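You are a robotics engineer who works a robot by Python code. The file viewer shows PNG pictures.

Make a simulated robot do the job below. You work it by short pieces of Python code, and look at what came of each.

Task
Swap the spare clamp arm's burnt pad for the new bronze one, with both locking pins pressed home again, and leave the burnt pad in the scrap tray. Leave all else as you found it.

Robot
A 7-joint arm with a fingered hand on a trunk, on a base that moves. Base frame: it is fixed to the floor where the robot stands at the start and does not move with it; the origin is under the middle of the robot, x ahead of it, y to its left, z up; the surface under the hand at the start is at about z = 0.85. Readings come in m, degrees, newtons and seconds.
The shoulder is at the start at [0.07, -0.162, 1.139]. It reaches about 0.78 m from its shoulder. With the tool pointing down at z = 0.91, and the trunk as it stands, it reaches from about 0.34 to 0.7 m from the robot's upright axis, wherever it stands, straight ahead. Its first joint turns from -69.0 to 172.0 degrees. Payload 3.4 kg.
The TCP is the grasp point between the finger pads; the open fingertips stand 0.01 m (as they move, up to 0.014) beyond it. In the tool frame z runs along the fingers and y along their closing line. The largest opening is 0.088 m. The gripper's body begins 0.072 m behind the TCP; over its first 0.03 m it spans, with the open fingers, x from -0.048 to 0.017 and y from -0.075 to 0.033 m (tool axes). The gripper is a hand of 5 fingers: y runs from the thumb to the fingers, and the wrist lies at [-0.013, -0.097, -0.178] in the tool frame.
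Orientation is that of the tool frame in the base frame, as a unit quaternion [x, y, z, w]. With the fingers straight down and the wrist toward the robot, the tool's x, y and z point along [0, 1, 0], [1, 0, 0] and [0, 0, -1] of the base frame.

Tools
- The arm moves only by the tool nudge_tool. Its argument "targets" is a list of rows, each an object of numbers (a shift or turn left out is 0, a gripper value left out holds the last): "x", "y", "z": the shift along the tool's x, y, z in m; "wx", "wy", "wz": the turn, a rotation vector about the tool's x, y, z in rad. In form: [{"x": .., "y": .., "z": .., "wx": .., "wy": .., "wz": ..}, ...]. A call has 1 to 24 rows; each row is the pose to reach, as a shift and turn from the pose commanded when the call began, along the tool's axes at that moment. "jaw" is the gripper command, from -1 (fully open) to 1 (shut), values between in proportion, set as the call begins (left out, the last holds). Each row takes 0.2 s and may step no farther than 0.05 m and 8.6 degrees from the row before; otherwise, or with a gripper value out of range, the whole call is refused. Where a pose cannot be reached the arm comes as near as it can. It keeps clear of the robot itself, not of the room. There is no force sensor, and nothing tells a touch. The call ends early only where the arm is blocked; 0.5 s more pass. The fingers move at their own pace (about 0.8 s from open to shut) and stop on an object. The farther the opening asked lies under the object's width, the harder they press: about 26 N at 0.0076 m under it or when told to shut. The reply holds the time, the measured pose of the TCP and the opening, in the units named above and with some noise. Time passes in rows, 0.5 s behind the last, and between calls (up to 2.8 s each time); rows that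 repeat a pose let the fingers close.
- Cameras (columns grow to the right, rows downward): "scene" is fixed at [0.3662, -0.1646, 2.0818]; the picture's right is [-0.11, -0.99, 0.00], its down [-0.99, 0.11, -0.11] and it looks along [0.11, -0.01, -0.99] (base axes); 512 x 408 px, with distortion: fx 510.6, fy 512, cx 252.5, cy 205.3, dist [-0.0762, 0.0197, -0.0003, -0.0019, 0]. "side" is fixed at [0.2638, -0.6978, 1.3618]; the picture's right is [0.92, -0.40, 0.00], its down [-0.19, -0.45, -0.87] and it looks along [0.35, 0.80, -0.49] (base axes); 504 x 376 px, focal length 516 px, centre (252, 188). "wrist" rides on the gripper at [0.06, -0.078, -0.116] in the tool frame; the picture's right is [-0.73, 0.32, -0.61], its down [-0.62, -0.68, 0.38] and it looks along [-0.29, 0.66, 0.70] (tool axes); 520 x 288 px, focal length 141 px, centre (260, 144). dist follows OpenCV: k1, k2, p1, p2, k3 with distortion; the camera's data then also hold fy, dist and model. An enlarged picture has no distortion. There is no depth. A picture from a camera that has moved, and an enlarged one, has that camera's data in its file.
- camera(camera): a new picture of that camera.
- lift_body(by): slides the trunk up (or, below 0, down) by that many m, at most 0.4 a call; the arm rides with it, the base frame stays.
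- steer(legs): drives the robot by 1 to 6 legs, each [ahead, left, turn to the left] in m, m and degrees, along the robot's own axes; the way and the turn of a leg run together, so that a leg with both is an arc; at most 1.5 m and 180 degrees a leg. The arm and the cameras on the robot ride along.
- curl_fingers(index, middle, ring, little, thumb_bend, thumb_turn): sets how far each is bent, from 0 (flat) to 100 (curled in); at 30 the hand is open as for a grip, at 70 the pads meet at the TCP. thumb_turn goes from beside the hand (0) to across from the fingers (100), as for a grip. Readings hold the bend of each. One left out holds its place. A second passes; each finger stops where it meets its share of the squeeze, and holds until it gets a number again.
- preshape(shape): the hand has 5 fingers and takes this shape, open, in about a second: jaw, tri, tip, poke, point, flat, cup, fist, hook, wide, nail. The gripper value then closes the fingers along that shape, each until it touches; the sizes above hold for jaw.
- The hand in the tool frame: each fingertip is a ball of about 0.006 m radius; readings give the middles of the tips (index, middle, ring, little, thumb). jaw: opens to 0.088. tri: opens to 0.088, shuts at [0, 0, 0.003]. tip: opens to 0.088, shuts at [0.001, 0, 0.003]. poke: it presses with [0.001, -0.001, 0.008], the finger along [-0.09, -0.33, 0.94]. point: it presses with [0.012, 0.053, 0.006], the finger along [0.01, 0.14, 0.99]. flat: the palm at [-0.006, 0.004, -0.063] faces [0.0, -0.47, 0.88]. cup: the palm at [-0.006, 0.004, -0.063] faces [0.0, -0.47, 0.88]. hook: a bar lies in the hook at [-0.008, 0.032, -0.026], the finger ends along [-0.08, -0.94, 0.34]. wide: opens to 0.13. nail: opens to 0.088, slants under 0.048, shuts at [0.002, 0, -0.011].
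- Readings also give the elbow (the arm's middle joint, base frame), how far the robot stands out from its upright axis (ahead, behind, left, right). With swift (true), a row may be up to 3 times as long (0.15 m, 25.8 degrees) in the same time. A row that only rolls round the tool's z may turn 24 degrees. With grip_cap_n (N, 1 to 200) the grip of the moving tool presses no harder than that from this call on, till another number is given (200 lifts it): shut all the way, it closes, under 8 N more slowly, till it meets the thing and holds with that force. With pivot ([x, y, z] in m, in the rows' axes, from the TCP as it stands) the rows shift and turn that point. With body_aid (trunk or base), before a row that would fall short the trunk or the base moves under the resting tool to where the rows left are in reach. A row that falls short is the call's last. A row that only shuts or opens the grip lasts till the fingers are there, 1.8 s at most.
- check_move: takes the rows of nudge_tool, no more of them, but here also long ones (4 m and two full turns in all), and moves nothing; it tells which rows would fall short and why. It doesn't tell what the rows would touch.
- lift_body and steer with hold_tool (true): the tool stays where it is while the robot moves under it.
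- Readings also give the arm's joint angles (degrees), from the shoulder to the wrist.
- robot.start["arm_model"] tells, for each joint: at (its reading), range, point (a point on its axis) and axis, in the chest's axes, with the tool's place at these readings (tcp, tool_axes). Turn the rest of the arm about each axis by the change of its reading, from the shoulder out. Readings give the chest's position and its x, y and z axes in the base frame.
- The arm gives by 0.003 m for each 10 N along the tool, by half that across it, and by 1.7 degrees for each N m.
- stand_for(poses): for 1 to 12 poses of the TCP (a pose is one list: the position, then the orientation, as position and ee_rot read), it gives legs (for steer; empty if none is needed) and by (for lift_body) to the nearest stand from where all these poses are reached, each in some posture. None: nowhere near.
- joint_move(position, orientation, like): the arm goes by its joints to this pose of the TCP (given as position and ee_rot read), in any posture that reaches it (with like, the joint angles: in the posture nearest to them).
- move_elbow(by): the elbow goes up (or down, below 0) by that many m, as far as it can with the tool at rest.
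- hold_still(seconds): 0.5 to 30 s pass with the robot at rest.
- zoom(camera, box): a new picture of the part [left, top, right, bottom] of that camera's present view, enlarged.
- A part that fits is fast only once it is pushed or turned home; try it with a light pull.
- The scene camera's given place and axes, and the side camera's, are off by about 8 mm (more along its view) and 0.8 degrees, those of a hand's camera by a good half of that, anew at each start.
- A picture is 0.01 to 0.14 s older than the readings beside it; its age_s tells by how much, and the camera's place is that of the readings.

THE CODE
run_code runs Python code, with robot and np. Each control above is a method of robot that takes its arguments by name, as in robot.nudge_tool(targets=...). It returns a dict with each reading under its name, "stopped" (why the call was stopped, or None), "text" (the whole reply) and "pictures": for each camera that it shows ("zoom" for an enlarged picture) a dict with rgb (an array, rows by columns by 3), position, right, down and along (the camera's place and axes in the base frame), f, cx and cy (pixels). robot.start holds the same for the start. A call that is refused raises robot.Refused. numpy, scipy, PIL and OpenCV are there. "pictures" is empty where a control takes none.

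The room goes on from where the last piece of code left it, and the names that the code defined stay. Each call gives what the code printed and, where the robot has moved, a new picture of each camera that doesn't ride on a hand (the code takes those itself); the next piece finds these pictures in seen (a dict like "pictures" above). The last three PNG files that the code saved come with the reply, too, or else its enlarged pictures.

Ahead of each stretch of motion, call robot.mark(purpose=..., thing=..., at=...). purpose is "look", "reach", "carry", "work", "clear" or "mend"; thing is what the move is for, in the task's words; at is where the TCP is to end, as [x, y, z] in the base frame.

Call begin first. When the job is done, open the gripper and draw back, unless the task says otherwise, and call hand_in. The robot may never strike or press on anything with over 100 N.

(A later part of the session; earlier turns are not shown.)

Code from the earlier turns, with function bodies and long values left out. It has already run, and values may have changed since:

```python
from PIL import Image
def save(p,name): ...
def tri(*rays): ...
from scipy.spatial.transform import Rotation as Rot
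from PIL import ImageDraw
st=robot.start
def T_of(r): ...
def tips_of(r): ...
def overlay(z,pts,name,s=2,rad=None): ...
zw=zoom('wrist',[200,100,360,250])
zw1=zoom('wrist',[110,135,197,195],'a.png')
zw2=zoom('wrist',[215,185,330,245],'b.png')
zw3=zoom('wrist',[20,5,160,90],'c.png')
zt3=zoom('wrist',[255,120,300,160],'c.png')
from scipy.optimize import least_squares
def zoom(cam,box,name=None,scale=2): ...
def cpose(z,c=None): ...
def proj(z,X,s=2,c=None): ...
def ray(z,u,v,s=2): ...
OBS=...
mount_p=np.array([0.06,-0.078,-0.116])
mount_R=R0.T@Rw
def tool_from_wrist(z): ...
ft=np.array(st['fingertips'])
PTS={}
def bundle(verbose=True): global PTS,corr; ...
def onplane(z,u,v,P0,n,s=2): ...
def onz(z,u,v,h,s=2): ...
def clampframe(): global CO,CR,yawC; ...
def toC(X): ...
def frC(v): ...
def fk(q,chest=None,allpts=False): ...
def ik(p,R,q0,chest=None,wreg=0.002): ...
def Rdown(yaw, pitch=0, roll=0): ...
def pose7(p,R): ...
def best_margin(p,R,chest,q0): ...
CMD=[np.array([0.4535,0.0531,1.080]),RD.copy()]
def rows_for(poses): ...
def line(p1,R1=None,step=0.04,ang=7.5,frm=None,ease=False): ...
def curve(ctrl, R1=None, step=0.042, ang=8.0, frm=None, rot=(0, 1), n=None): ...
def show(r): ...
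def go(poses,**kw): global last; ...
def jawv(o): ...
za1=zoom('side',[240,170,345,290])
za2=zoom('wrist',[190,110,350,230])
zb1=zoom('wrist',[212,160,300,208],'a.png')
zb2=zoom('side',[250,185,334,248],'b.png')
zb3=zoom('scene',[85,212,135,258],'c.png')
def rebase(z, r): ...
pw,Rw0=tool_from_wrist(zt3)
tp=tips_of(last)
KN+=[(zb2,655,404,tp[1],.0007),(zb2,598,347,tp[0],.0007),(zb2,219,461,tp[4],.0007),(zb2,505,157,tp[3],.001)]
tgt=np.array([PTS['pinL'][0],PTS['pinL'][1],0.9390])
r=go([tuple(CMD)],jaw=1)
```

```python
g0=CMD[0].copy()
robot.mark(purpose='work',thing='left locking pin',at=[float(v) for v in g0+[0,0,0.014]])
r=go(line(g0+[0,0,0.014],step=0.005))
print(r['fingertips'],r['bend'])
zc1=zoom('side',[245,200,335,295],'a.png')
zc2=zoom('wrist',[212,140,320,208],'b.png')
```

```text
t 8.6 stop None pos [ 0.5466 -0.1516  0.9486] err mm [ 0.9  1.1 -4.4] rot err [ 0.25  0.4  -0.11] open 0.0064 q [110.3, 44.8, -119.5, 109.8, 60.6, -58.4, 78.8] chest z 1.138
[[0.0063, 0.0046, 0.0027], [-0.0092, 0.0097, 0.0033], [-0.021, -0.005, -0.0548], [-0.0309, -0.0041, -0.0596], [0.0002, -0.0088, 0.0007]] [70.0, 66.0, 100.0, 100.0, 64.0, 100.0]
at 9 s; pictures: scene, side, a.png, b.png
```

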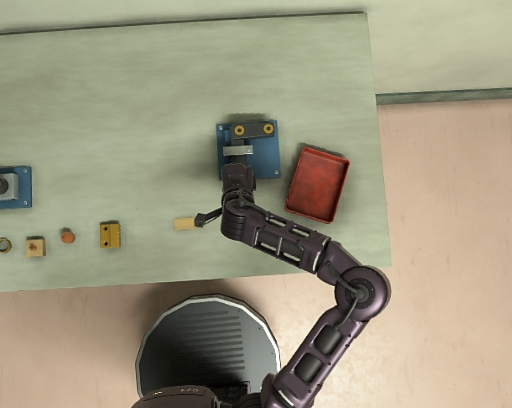

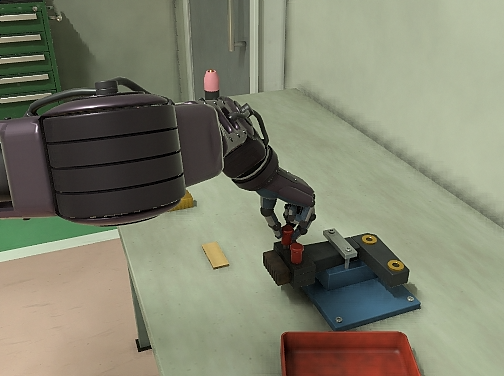

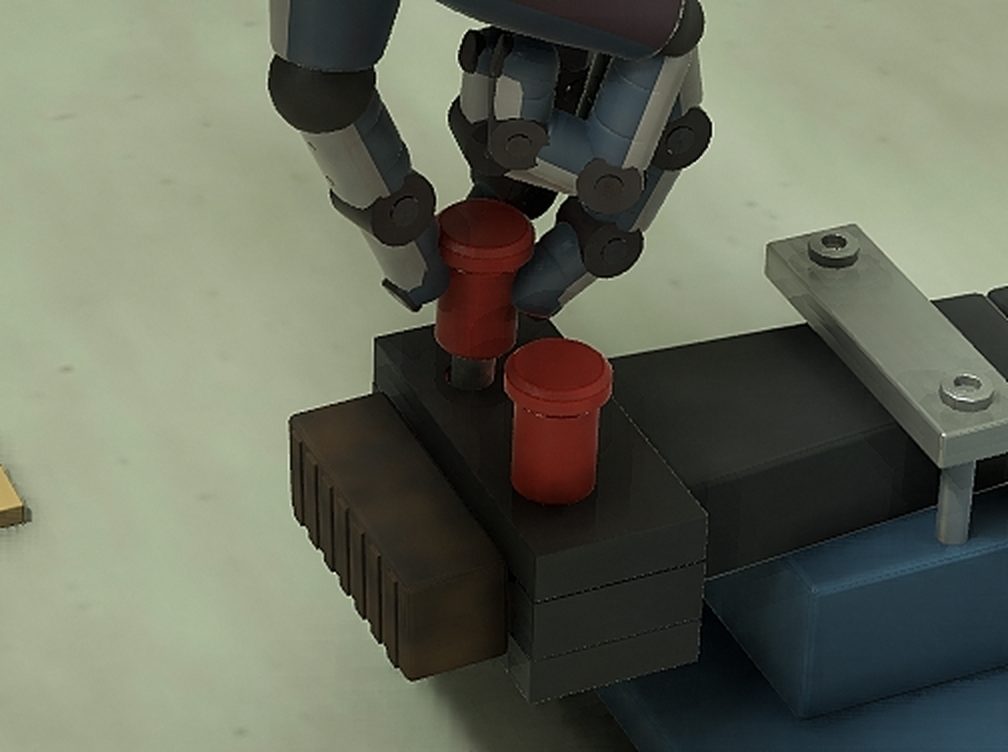

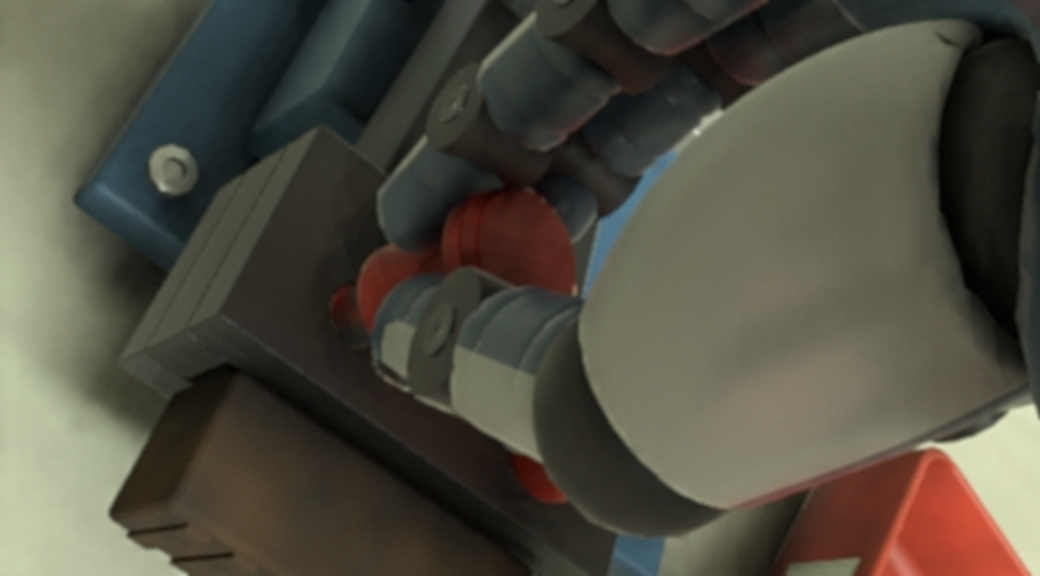

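```python
robot.mark(purpose='work',thing='left locking pin',at=[float(v) for v in g0+[0,0,0.027]])
r=go(line(g0+[0,0,0.027],step=0.005))
print(r['fingertips'],r['bend'])
zc1=zoom('side',[245,200,335,295],'a.png')
zc2=zoom('wrist',[200,140,310,208],'b.png')
```

```text
t 9.6 stop None pos [ 0.5461 -0.1525  0.9667] err mm [0.4 0.2 0.7] rot err [ 0.24 -0.08 -0.27] open 0.0063 q [113.3, 44.7, -120.0, 109.8, 63.4, -58.7, 77.5] chest z 1.1381
[[0.0063, 0.0046, 0.0027], [-0.0092, 0.0097, 0.0033], [-0.0209, -0.0033, -0.0549], [-0.0309, -0.0041, -0.0596], [0.0002, -0.0088, 0.0007]] [71.0, 66.0, 100.0, 100.0, 64.0, 100.0]
at 10 s; pictures: scene, side, a.png, b.png
```

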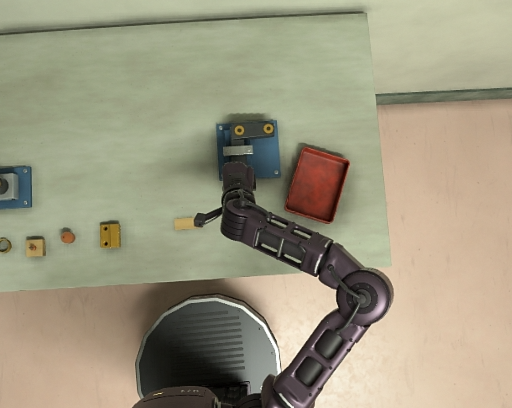

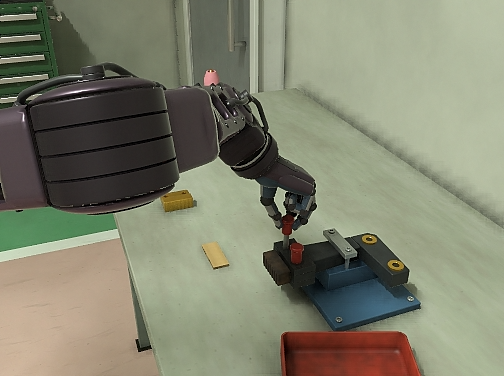

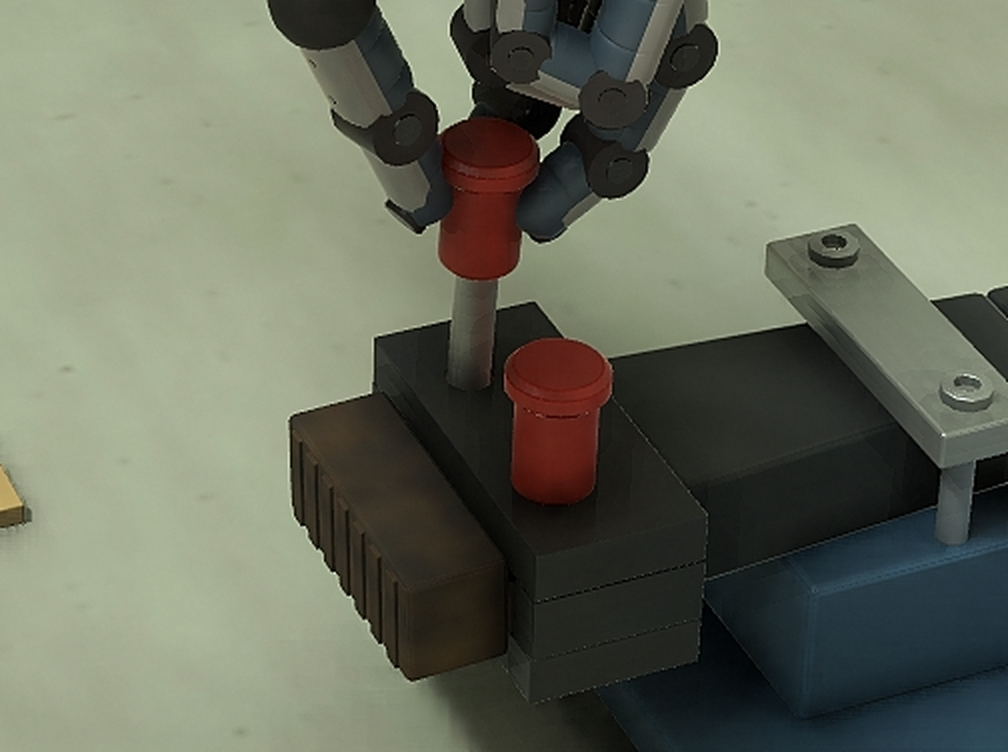

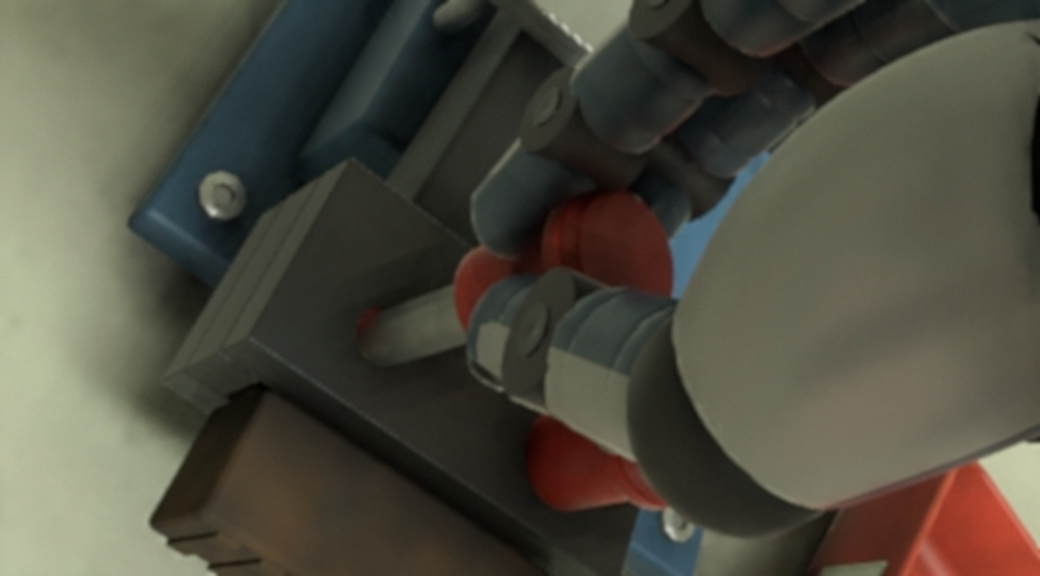

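```python
zd1=zoom('wrist',[228,168,258,186],'a.png')
zd2=zoom('side',[272,228,302,254],'b.png')
zd3=zoom('side',[260,240,330,300],'c.png')
```

```text
at 10 s; pictures: a.png, b.png, c.png
```

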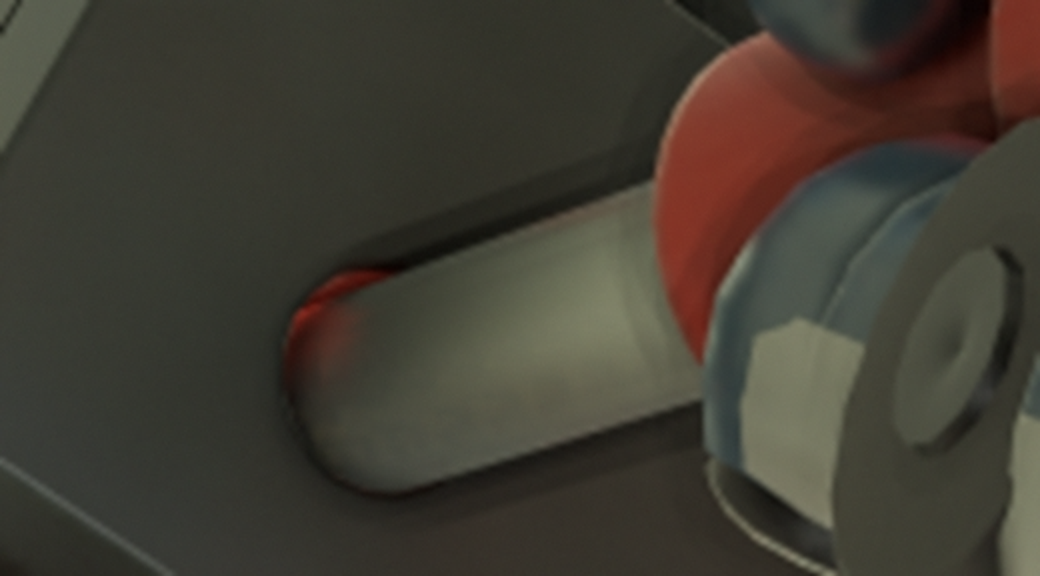

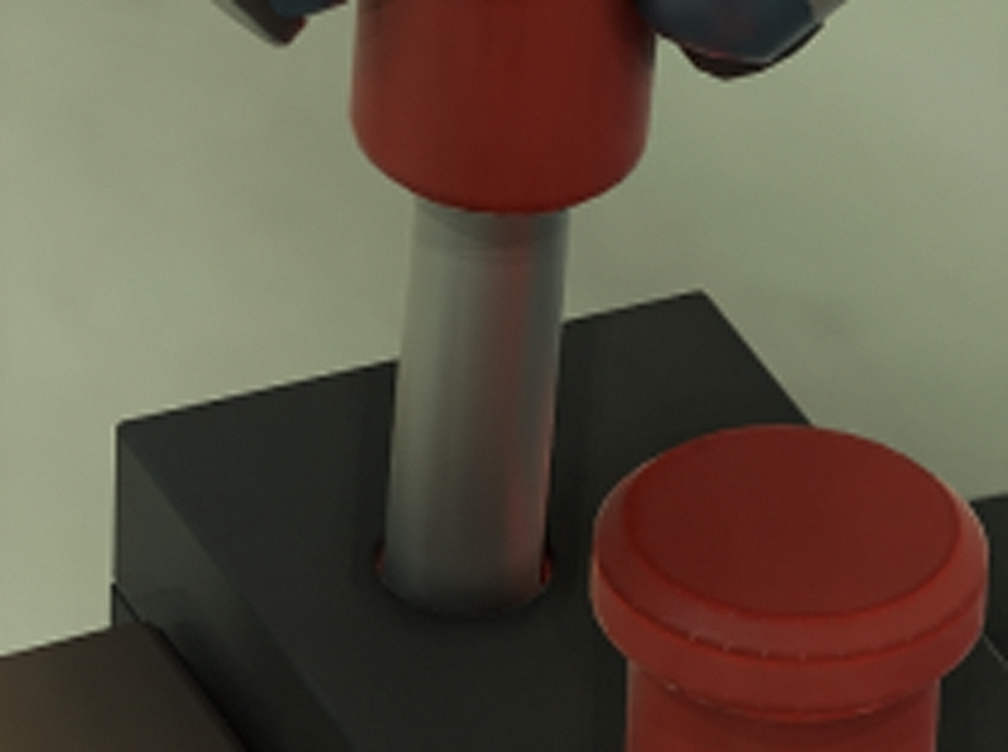

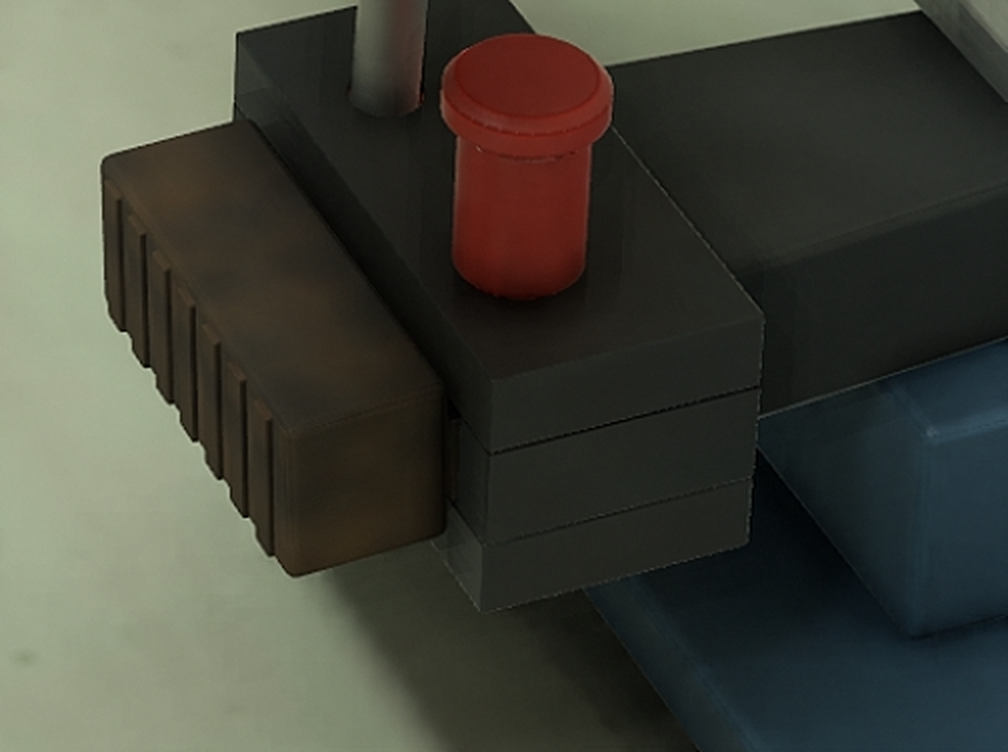

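```python
import cv2
zn=zoom('side',[240,170,345,290])
def match(za_,zb_,box,search=40):
    A=cv2.cvtColor(za_['rgb'],cv2.COLOR_RGB2GRAY).astype(np.float32);B=cv2.cvtColor(zb_['rgb'],cv2.COLOR_RGB2GRAY).astype(np.float32)
    x0,y0,x1,y1=box; T=A[y0:y1,x0:x1]
    X0,Y0=max(0,x0-search),max(0,y0-search)
    m=cv2.matchTemplate(B[Y0:y1+search,X0:x1+search],T,cv2.TM_CCOEFF_NORMED)
    _,s,_,(x,y)=cv2.minMaxLoc(m)
    def sub(a,b,c): return 0.5*(a-c)/(a-2*b+c)
    dx=sub(m[y,x-1],m[y,x],m[y,x+1]) if 0<x<m.shape[1]-1 else 0; dy=sub(m[y-1,x],m[y,x],m[y+1,x]) if 0<y<m.shape[0]-1 else 0
    return np.array([X0+x+dx-x0,Y0+y+dy-y0]),s
print(match(za1,zn,(195,5,300,50)),match(za1,zn,(85,2,135,25)),match(za1,zn,(345,175,450,280)))
P=np.array([0.5450,-0.1514,0.9725])+[0,-0.03,0.07]; d=CMD[0]-np.array([0.5450,-0.1514,0.9725])
print('expected',proj(zn,P+d,1)-proj(zn,P,1),'per mm z',proj(zn,P+[0,0,.001],1)-proj(zn,P,1))
Image.fromarray(np.hstack([za1['rgb'],zn['rgb']])).save('a.png')
```

```text
(array([ 6.4235, 16.851 ], dtype=float32), 0.8958397507667542) (array([-0.1313, 13.9332], dtype=float32), 0.9859378933906555) (array([-0.0106,  0.0051], dtype=float32), 0.9992186427116394)
expected [ 2.3047 14.7095] per mm z [ 0.1002 -2.1075]
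at 10 s; pictures: a.png
```

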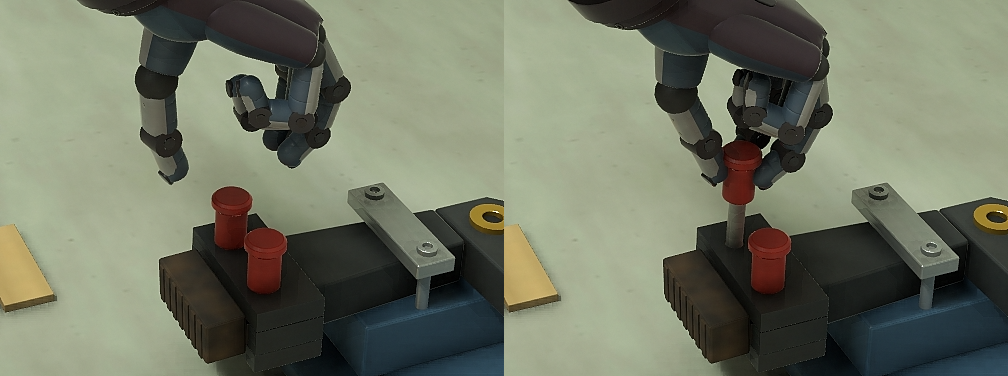

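```python
robot.mark(purpose='work',thing='left locking pin',at=[float(v) for v in g0+[0,0,0.043]])
r=go(line(g0+[0,0,0.043],step=0.006))
print(r['fingertips'],r['bend'])
ze1=zoom('side',[250,190,334,260],'a.png')
ze2=zoom('wrist',[200,140,310,208],'b.png')
```

```text
t 10.7 stop None pos [ 0.5445 -0.1533  0.9845] err mm [-1.2 -0.6  2.5] rot err [ 0.24  0.08 -0.27] open 0.0064 q [115.1, 44.9, -118.9, 109.5, 66.4, -60.0, 75.2] chest z 1.1382
[[0.0065, 0.0045, 0.0025], [-0.0089, 0.0103, 0.0027], [-0.0209, -0.0033, -0.0549], [-0.0309, -0.0041, -0.0596], [0.0002, -0.0088, 0.0007]] [71.0, 67.0, 100.0, 100.0, 64.0, 100.0]
at 11 s; pictures: scene, side, a.png, b.png
```

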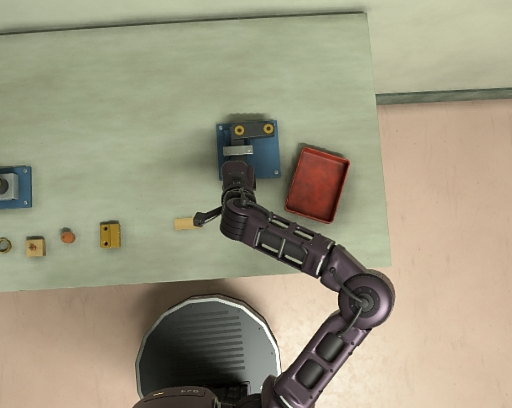

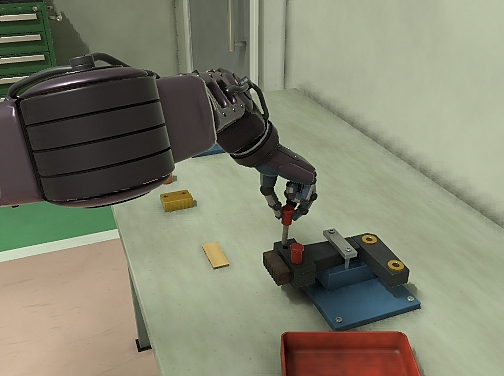

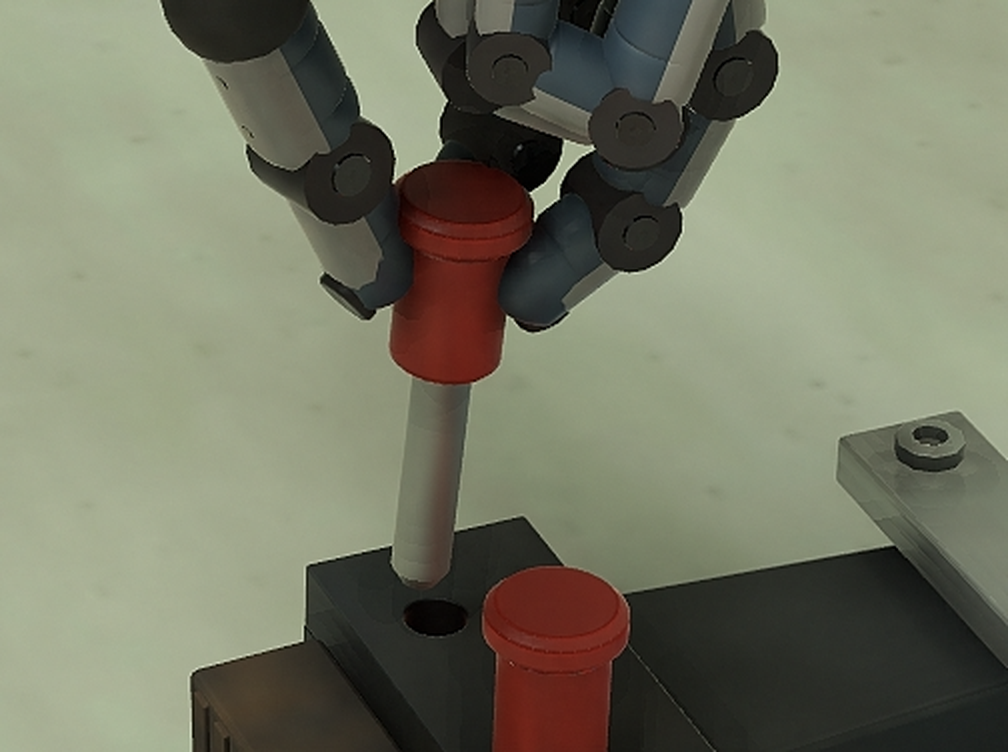

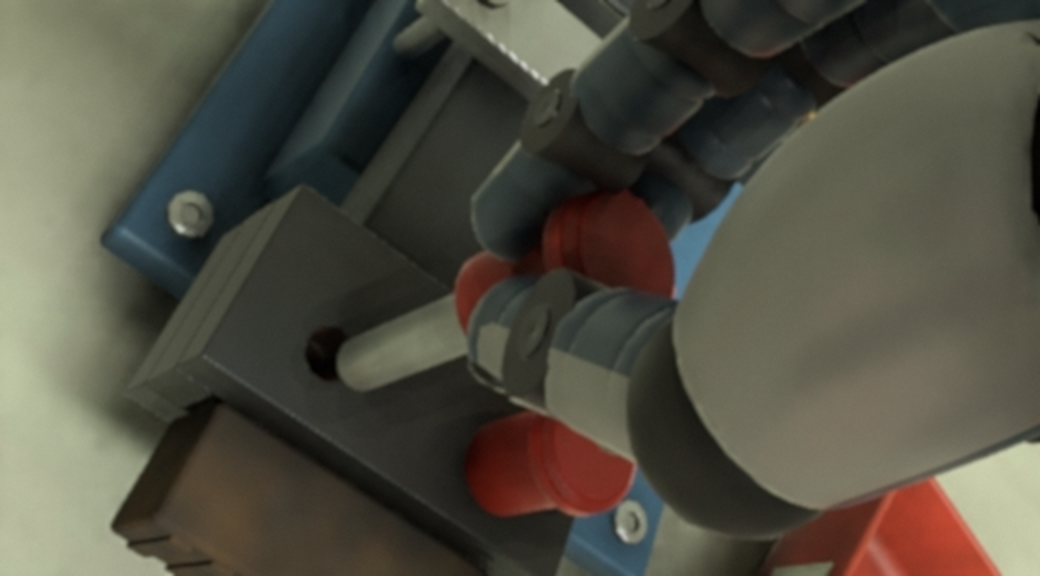

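```python
from scipy.ndimage import map_coordinates, gaussian_filter
def sil(z,top,ax,s,rad,side):
    o,_=cpose(z); c=top-ax*s
    v=c-o; v=v-ax*(v@ax); D=np.linalg.norm(v); v/=D; n=np.cross(ax,v)
    a=rad/D
    return c+rad*(side*n*np.sqrt(1-a*a)-v*a)
def find_edge(img,pt,nrm,win):
    ts=np.arange(-win,win+.01,0.25); tg=np.array([-nrm[1],nrm[0]])
    prof=np.zeros((len(ts),3))
    for k in (-1.5,0,1.5):
        P=pt[None]+ts[:,None]*nrm+k*tg
        for ch in range(3): prof[:,ch]+=map_coordinates(img[:,:,ch],[P[:,1],P[:,0]],order=1,mode='nearest')
    g=np.linalg.norm(np.gradient(prof,axis=0),axis=1); i=np.argmax(g*np.exp(-(ts/win)**2*0.5))
    return pt+ts[i]*nrm,g[i]
def raydist(o,d,top,ax):
    n=np.cross(ax,d); n/=np.linalg.norm(n); return (o-top)@n
def fit_axis(views,top,ax,iters=(2.0,1.0,0.6),extra=()):
    # views: (pic,[(s0,s1,rad,sides)]) ; extra: (pic,u,v,s) points on the axis (2x pixels)
    top=np.array(top,float); ax=np.array(ax,float); ax/=np.linalg.norm(ax)
    for wmm in iters:
        E=[]
        for z,segs in views:
            img=gaussian_filter(z['rgb'].astype(float),(0.8,0.8,0))
            for s0,s1,rad,sides in segs:
                for s in np.arange(s0,s1+1e-6,0.001):
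                    for sd in sides:
                        P=sil(z,top,ax,s,rad,sd); pt=proj(z,P,1); t=proj(z,P+ax*.001,1)-pt; nrm=np.array([t[1],-t[0]])/np.linalg.norm(t)
                        dep=(P-z['position'])@z['along']
                        e,g=find_edge(img,pt,nrm,wmm*.001*z['f']/dep)
                        o,d=ray(z,e[0],e[1],1); sg=np.sign(raydist(*ray(z,pt[0],pt[1],1),top,ax))
                        E.append((z,e,o,d,sg*rad))
        t0=top.copy()
        def res(x):
            T=x[:3]; A=np.array([x[3],x[4],1.]); A/=np.linalg.norm(A)
            r=[(raydist(o,d,T,A)-rr)*1000/0.15 for z,e,o,d,rr in E]
            for z,u,v,s in extra:
                dep=(T-z['position'])@z['along']; r+=list((proj(z,T-A*s)-[u,v])*dep/(2*z['f'])*1000/0.1)
            r.append((T[2]-t0[2])*100)
            return np.array(r)
        s_=least_squares(res,np.r_[top,ax[:2]/ax[2]],x_scale=[.001]*3+[.02]*2,loss='cauchy')
        top=s_.x[:3]; ax=np.array([s_.x[3],s_.x[4],1.]); ax/=np.linalg.norm(ax)
    print('top',top,'tilt xy deg',np.degrees(np.arcsin(ax[:2])).round(2),'tip',top-ax*PL,'med res mm',round(float(np.median(np.abs(s_.fun)))*.15,3))
    return top,ax,E
PL=0.060
PROF=[(0,.008),(.0015,.0095),(.005,.0095),(.026,.0075),(PL-.002,.004),(PL,.0024)]
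def draw_pin(z,top,ax,name,E=()):
    im=Image.fromarray(z['rgb']); im=im.resize((im.width*2,im.height*2),Image.LANCZOS); d=ImageDraw.Draw(im)
    a=np.cross(ax,[0,1,0]); a/=np.linalg.norm(a); b=np.cross(ax,a)
    for s,rad in PROF:
        d.line([tuple(proj(z,top-ax*s+rad*(a*np.cos(t)+b*np.sin(t)))) for t in np.linspace(0,2*np.pi,40)],fill=(0,255,255))
    for zz,e,*_ in E:
        if zz is z: u,v=e*2+.5; d.ellipse([u-1.5,v-1.5,u+1.5,v+1.5],fill=(255,255,0))
    im.save(name)
def rebase_p(z,p):
    z['pos_given']=z.get('pos_given',np.array(z['position'])); Rt=np.array([z['right'],z['down'],z['along']]).T@mount_R.T
    z['position']=np.array(p)+Rt@mount_p
def anchor(z,obs):
    # shift a wrist picture so that known fixed points fit
    base=np.array(z['position']).copy()
    def res(x):
        z['position']=base+x; return np.r_[np.concatenate([(proj(z,X)-[u,v])/2. for X,u,v in obs]),x/0.0015]
    s=least_squares(res,np.zeros(3),x_scale=.001); z['position']=base+s.x; print('anchor',s.x*1000,s.fun.round(1)); return s.x
print([tool_from_wrist(z)[0]-c for z,c in ((ze2,CMD[0]),(zc2,g0+[0,0,.027]),(zb1,[0.5450,-0.1514,0.9725]))])
holeL=np.array([*PTS['pinL'][:2],CO[2]])
print(proj(ze1,holeL),proj(ze2,holeL))
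anchor(ze2,[(PTS['hNL'],205,356),(PTS['hFL'],302,184),(holeL,329,353)])
top,e=tri(ray(ze1,466,192),ray(ze2,630,248)); tip,e2=tri(ray(ze1,420,578),ray(ze2,356,366)); print(top,e,tip,e2,np.linalg.norm(top-tip))
ax=(top-tip)/np.linalg.norm(top-tip)
V=[(ze1,[(.034,.056,.004,(-1,1)),(.021,.025,.0075,(-1,1))]),(ze2,[(.040,.056,.004,(-1,1))])]
top,ax,E=fit_axis(V,top,ax,extra=[(ze1,466,192,0),(ze2,630,248,0)])
draw_pin(ze1,top,ax,'a.png',E); draw_pin(ze2,top,ax,'b.png',E)
ze3=zoom('side',[274,228,296,250],'c.png')
```

```text
[array([-0.0006, -0.0003,  0.0026]), array([-0.001 , -0.0003,  0.003 ]), array([-0.0001,  0.0002, -0.0002])]
[434.0837 617.6442] [319.8642 357.62  ]
anchor [-1.1315  0.848  -0.5802] [-1.1 -0.6  1.1  0.5 -0.1  0.2 -0.8  0.6 -0.4]
[ 0.5462 -0.1567  0.9925] [0.00026212232152194855, 0.00026212232152211616] [ 0.5425 -0.1545  0.9311] [7.272899957417018e-05, 7.27289995739097e-05] 0.061515849236967866
top [ 0.5459 -0.1562  0.9933] tilt xy deg [ 3.34 -1.75] tip [ 0.5424 -0.1544  0.9334] med res mm 0.071
at 11 s; pictures: a.png, b.png, c.png
```

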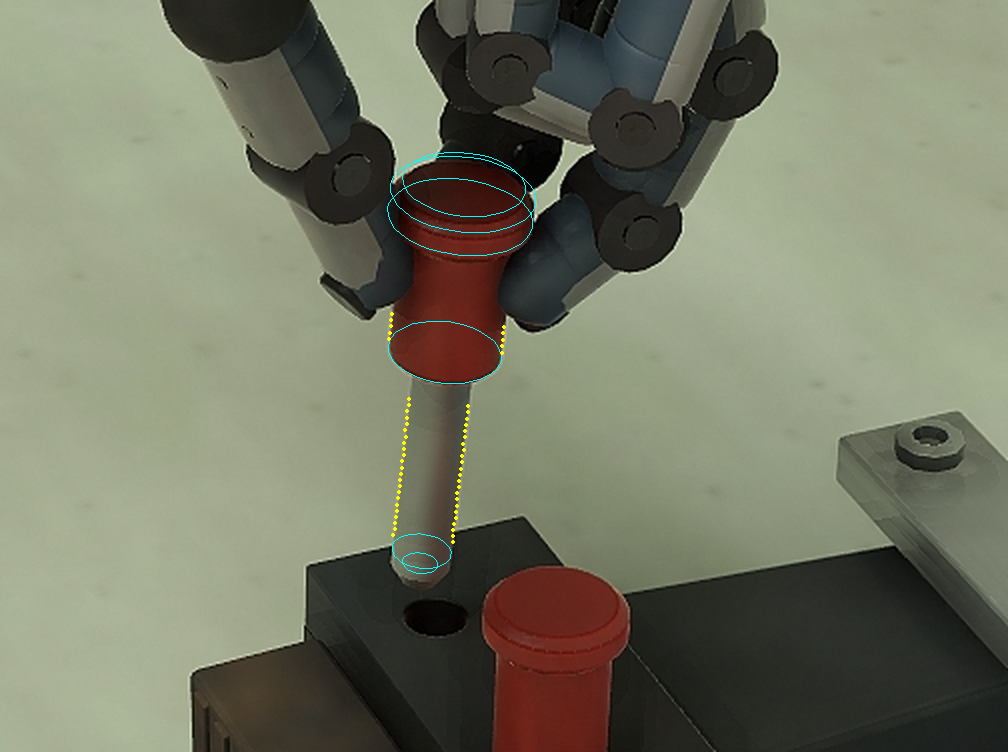

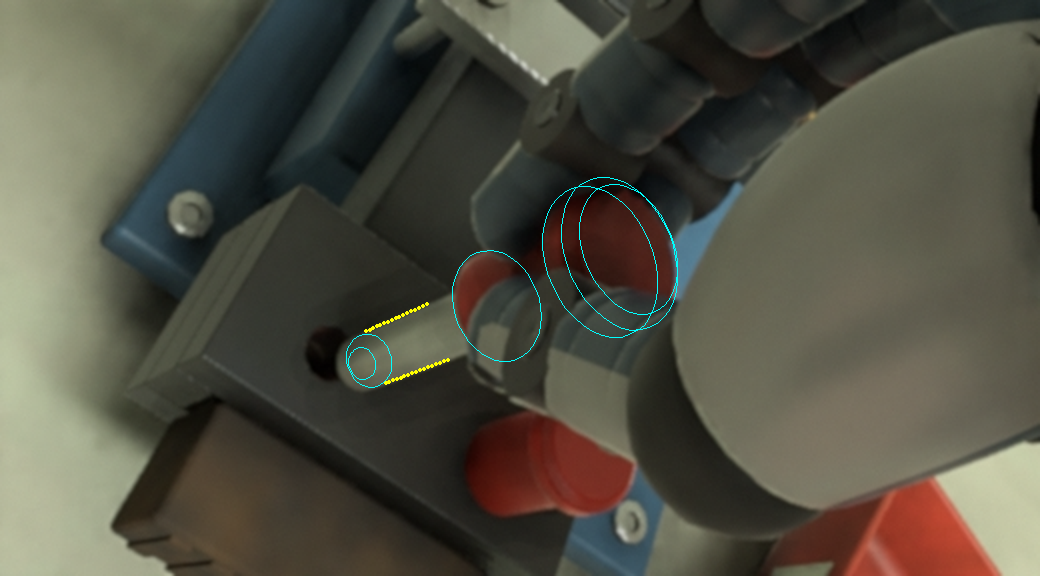

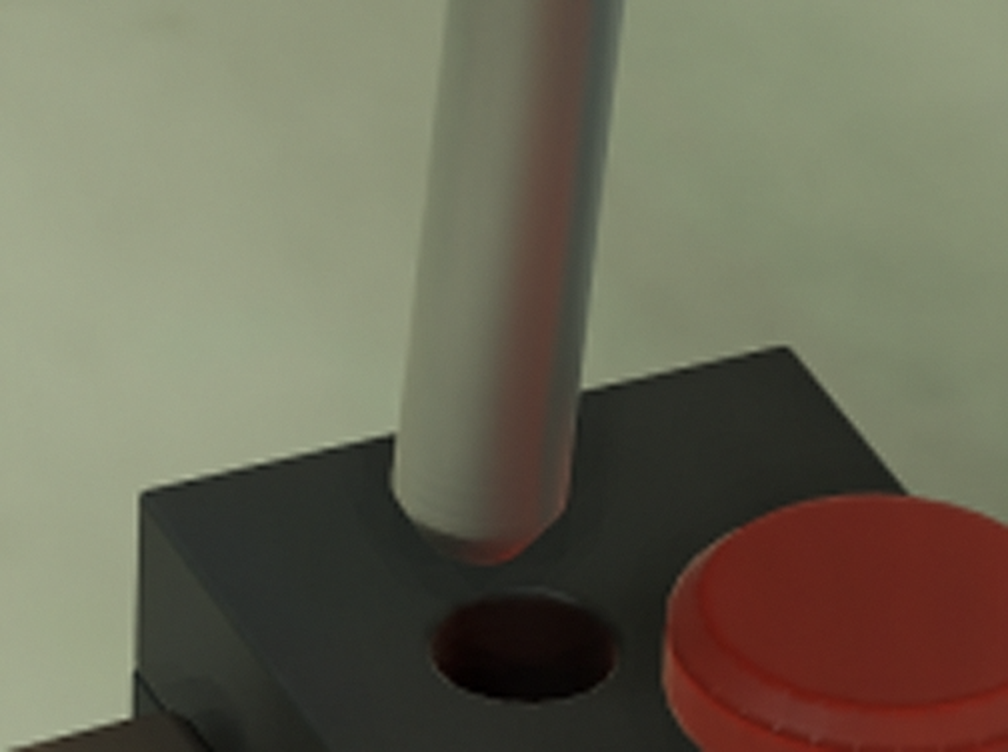

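```python
PL=0.062
PROF=[(0,.008),(.0015,.0095),(.005,.0095),(.026,.0075),(PL-.0035,.004),(PL,.0015)]
top=top+ax*(0.9925-top[2])/ax[2]
def inhand(top,ax):
    return CMD[1].T@(top-ax*PL-CMD[0]), CMD[1].T@ax
def pose_for_pin(tipw,yaw,H,axw=(0,0,1)):
    R=Rdown(yaw); a=R@H[1]; axw=np.array(axw,float); axw/=np.linalg.norm(axw)
    v=np.cross(a,axw); R=Rot.from_rotvec(v/ max(np.linalg.norm(v),1e-9)*np.arcsin(np.linalg.norm(v))).as_matrix()@R
    return np.array(tipw)-R@H[0],R
H=inhand(top,ax); print(H)
hN=PTS['holeN'].copy(); hF=PTS['holeF'].copy()
p,R=pose_for_pin(hN+[0,0,0.008],20,H)
path=curve([CMD[0]+[-0.01,0.06,0.02],p+[0,0,0.07],p],R)
print(len(path),[np.round(q[0],3) for q in path])
print(robot.check_move(targets=rows_for(path))['text'])
robot.mark(purpose='carry',thing='left locking pin',at=[float(v) for v in p+[0,0,-0.024]])
r=go(path)
zf1=zoom('side',[135,145,219,220],'a.png')
zf2=zoom('wrist',[200,140,310,208],'b.png')
print(proj(zf1,hN),proj(zf1,hF),proj(zf2,hN),proj(zf2,hF),proj(zf1,hN+[0,0,.07]),proj(zf2,hN+[0,0,.07]))
```

```text
(array([-0.0017, -0.0034,  0.0514]), array([-0.0286,  0.0593, -0.9978]))
12 [array([ 0.543, -0.139,  0.986]), array([ 0.537, -0.117,  0.989]), array([ 0.529, -0.088,  0.991]), array([ 0.518, -0.056,  0.992]), array([ 0.507, -0.02 ,  0.991]), array([0.494, 0.017, 0.989]), array([0.482, 0.053, 0.985]), array([0.47 , 0.088, 0.978]), array([0.459, 0.119, 0.969]), array([0.45 , 0.144, 0.956]), array([0.444, 0.16 , 0.941]), array([0.443, 0.164, 0.926])]
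every row is in reach
fingertips at the last pose, as now bent (base frame): [[0.445, 0.171, 0.926], [0.455, 0.159, 0.926], [0.442, 0.143, 0.984], [0.445, 0.133, 0.988], [0.434, 0.161, 0.927]]
t 14.2 stop None pos [0.4426 0.1638 0.9294] err mm [-0.1  0.2  3. ] rot err [ 0.2   0.1  -0.11] open 0.0065 q [100.8, -1.7, -108.3, 104.7, 53.4, -71.5, 98.1] chest z 1.142
[392.7235 513.5742] [574.4283 481.7571] [311.0226 387.7315] [449.1785 269.9001] [362.3375 188.4447] [606.5852 262.3021]
at 14 s; pictures: scene, side, a.png, b.png
```

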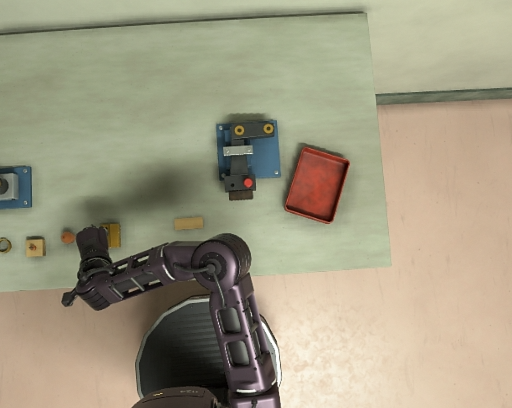

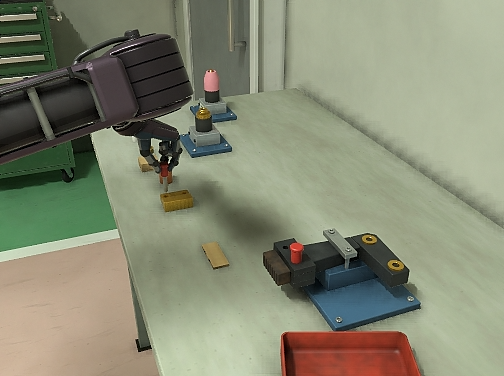

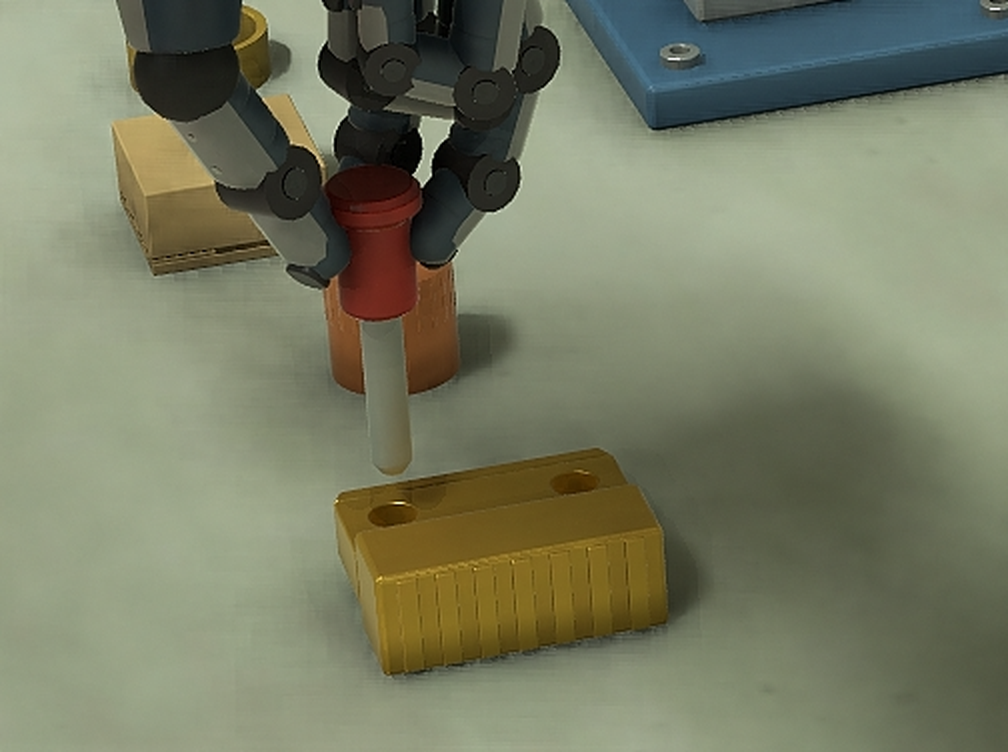

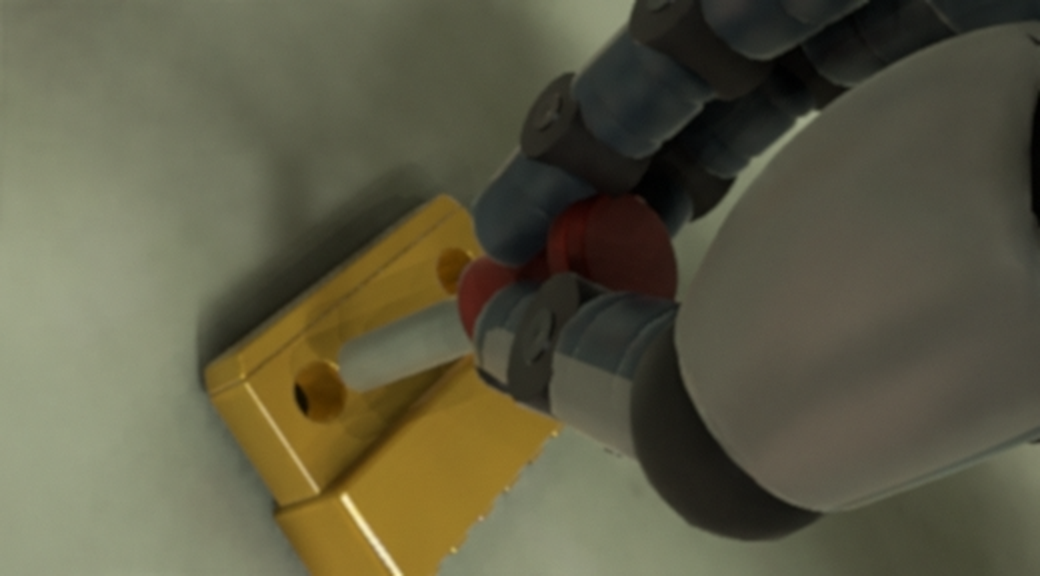

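```python
anchor(zf2,[(hN,320,392),(hF,459,272)])
top,e=tri(ray(zf1,373,186),ray(zf2,636,250)); tip,e2=tri(ray(zf1,392,470),ray(zf2,352,370)); print(top,e,tip,e2,np.linalg.norm(top-tip))
ax=(top-tip)/np.linalg.norm(top-tip)
V=[(zf1,[(.034,.056,.004,(-1,1)),(.021,.025,.0075,(-1,1))]),(zf2,[(.040,.056,.004,(-1,1))])]
top,ax,E=fit_axis(V,top,ax,extra=[(zf1,373,186,0)])
draw_pin(zf1,top,ax,'a.png',E); draw_pin(zf2,top,ax,'b.png',E)
print('tip-hole mm',(top-ax*PL-hN)*1000, inhand(top,ax))
```

```text
anchor [-0.3067  1.2358 -1.1499] [ 0.3 -0.4 -0.6  0.4 -0.2  0.8 -0.8]
[0.446  0.1605 0.9375] [0.0006011273814238871, 0.0006011273814238413] [0.4444 0.1613 0.8761] [8.399438398730801e-05, 8.399438398720996e-05] 0.06148829306268926
top [0.4454 0.1602 0.9372] tilt xy deg [ 0.99 -1.58] tip [0.4443 0.1619 0.8753] med res mm 0.053
tip-hole mm [0.7938 1.4148 8.3124] (array([-0.0007, -0.0022,  0.0511]), array([-0.0604,  0.066 , -0.996 ]))
at 14 s; pictures: a.png, b.png
```

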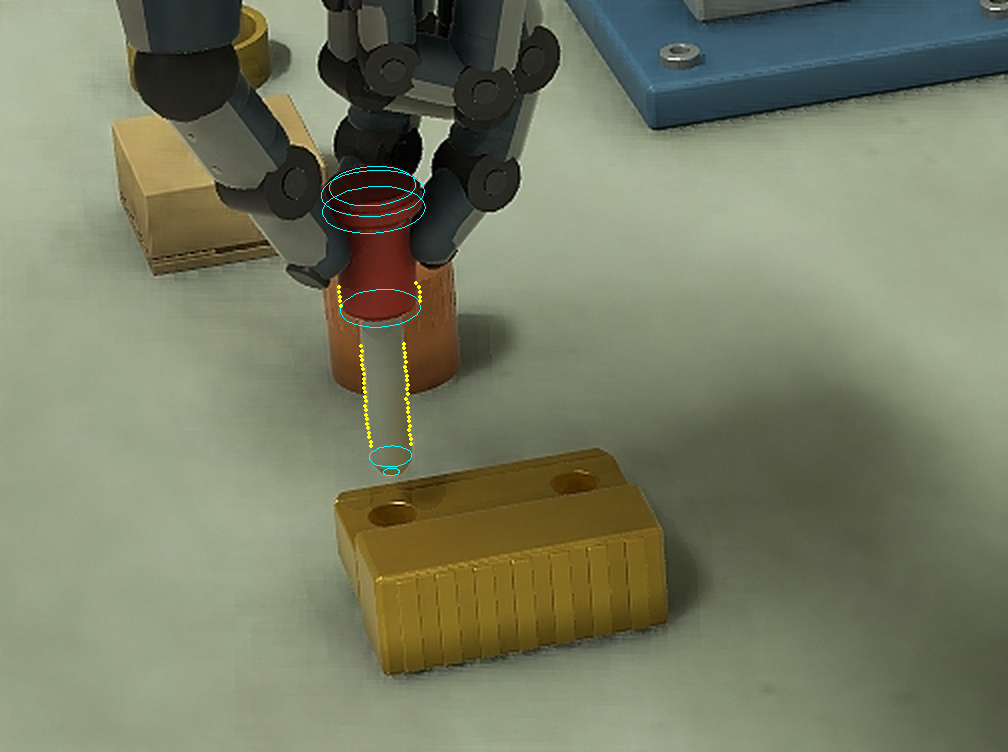

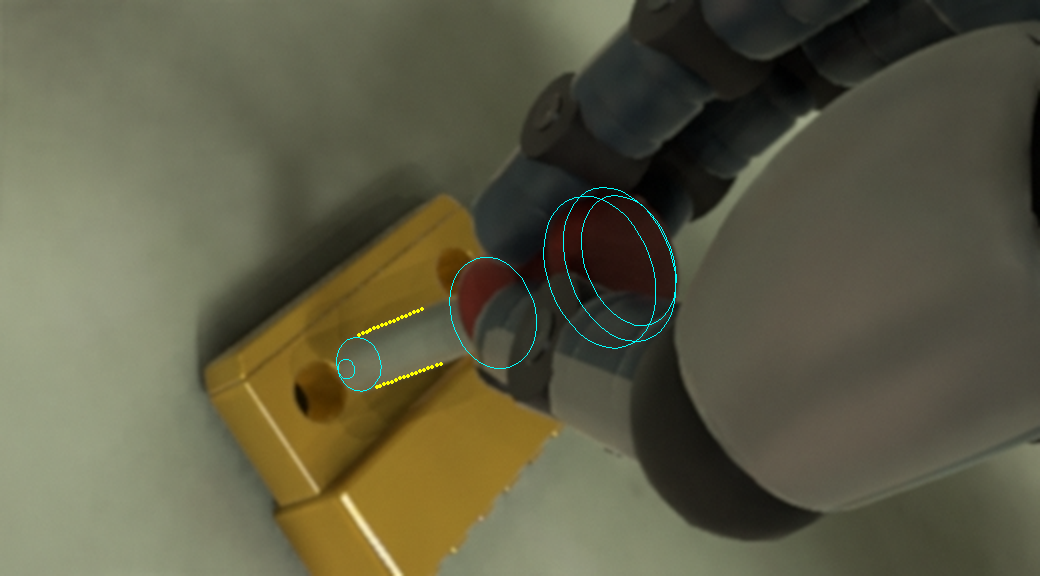

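```python
H=inhand(top,ax)
p1,R1=pose_for_pin(hN+[0,0,0.003],20,H); p2,_=pose_for_pin([hN[0],hN[1],0.8518],20,H)
path=[(p1,R1)]+line(p2,R1,step=0.005,frm=(p1,R1))
r=go(path)
zg1=zoom('side',[135,155,219,220],'a.png')
zg2=zoom('wrist',[200,140,310,208],'b.png')
print(proj(zg1,hN),proj(zg1,hF),proj(zg1,[hN[0],hN[1],0.8518+PL]))
```

```text
t 15.6 stop None pos [0.4419 0.1637 0.9053] err mm [0.8 0.1 2.5] rot err [ 0.1  -0.11  0.05] open 0.0069 q [93.3, -1.9, -105.9, 103.8, 47.0, -77.4, 95.3] chest z 1.1416
[375.5835 476.9246] [585.244  440.2124] [352.3933 228.7894]
at 16 s; pictures: scene, side, a.png, b.png
```

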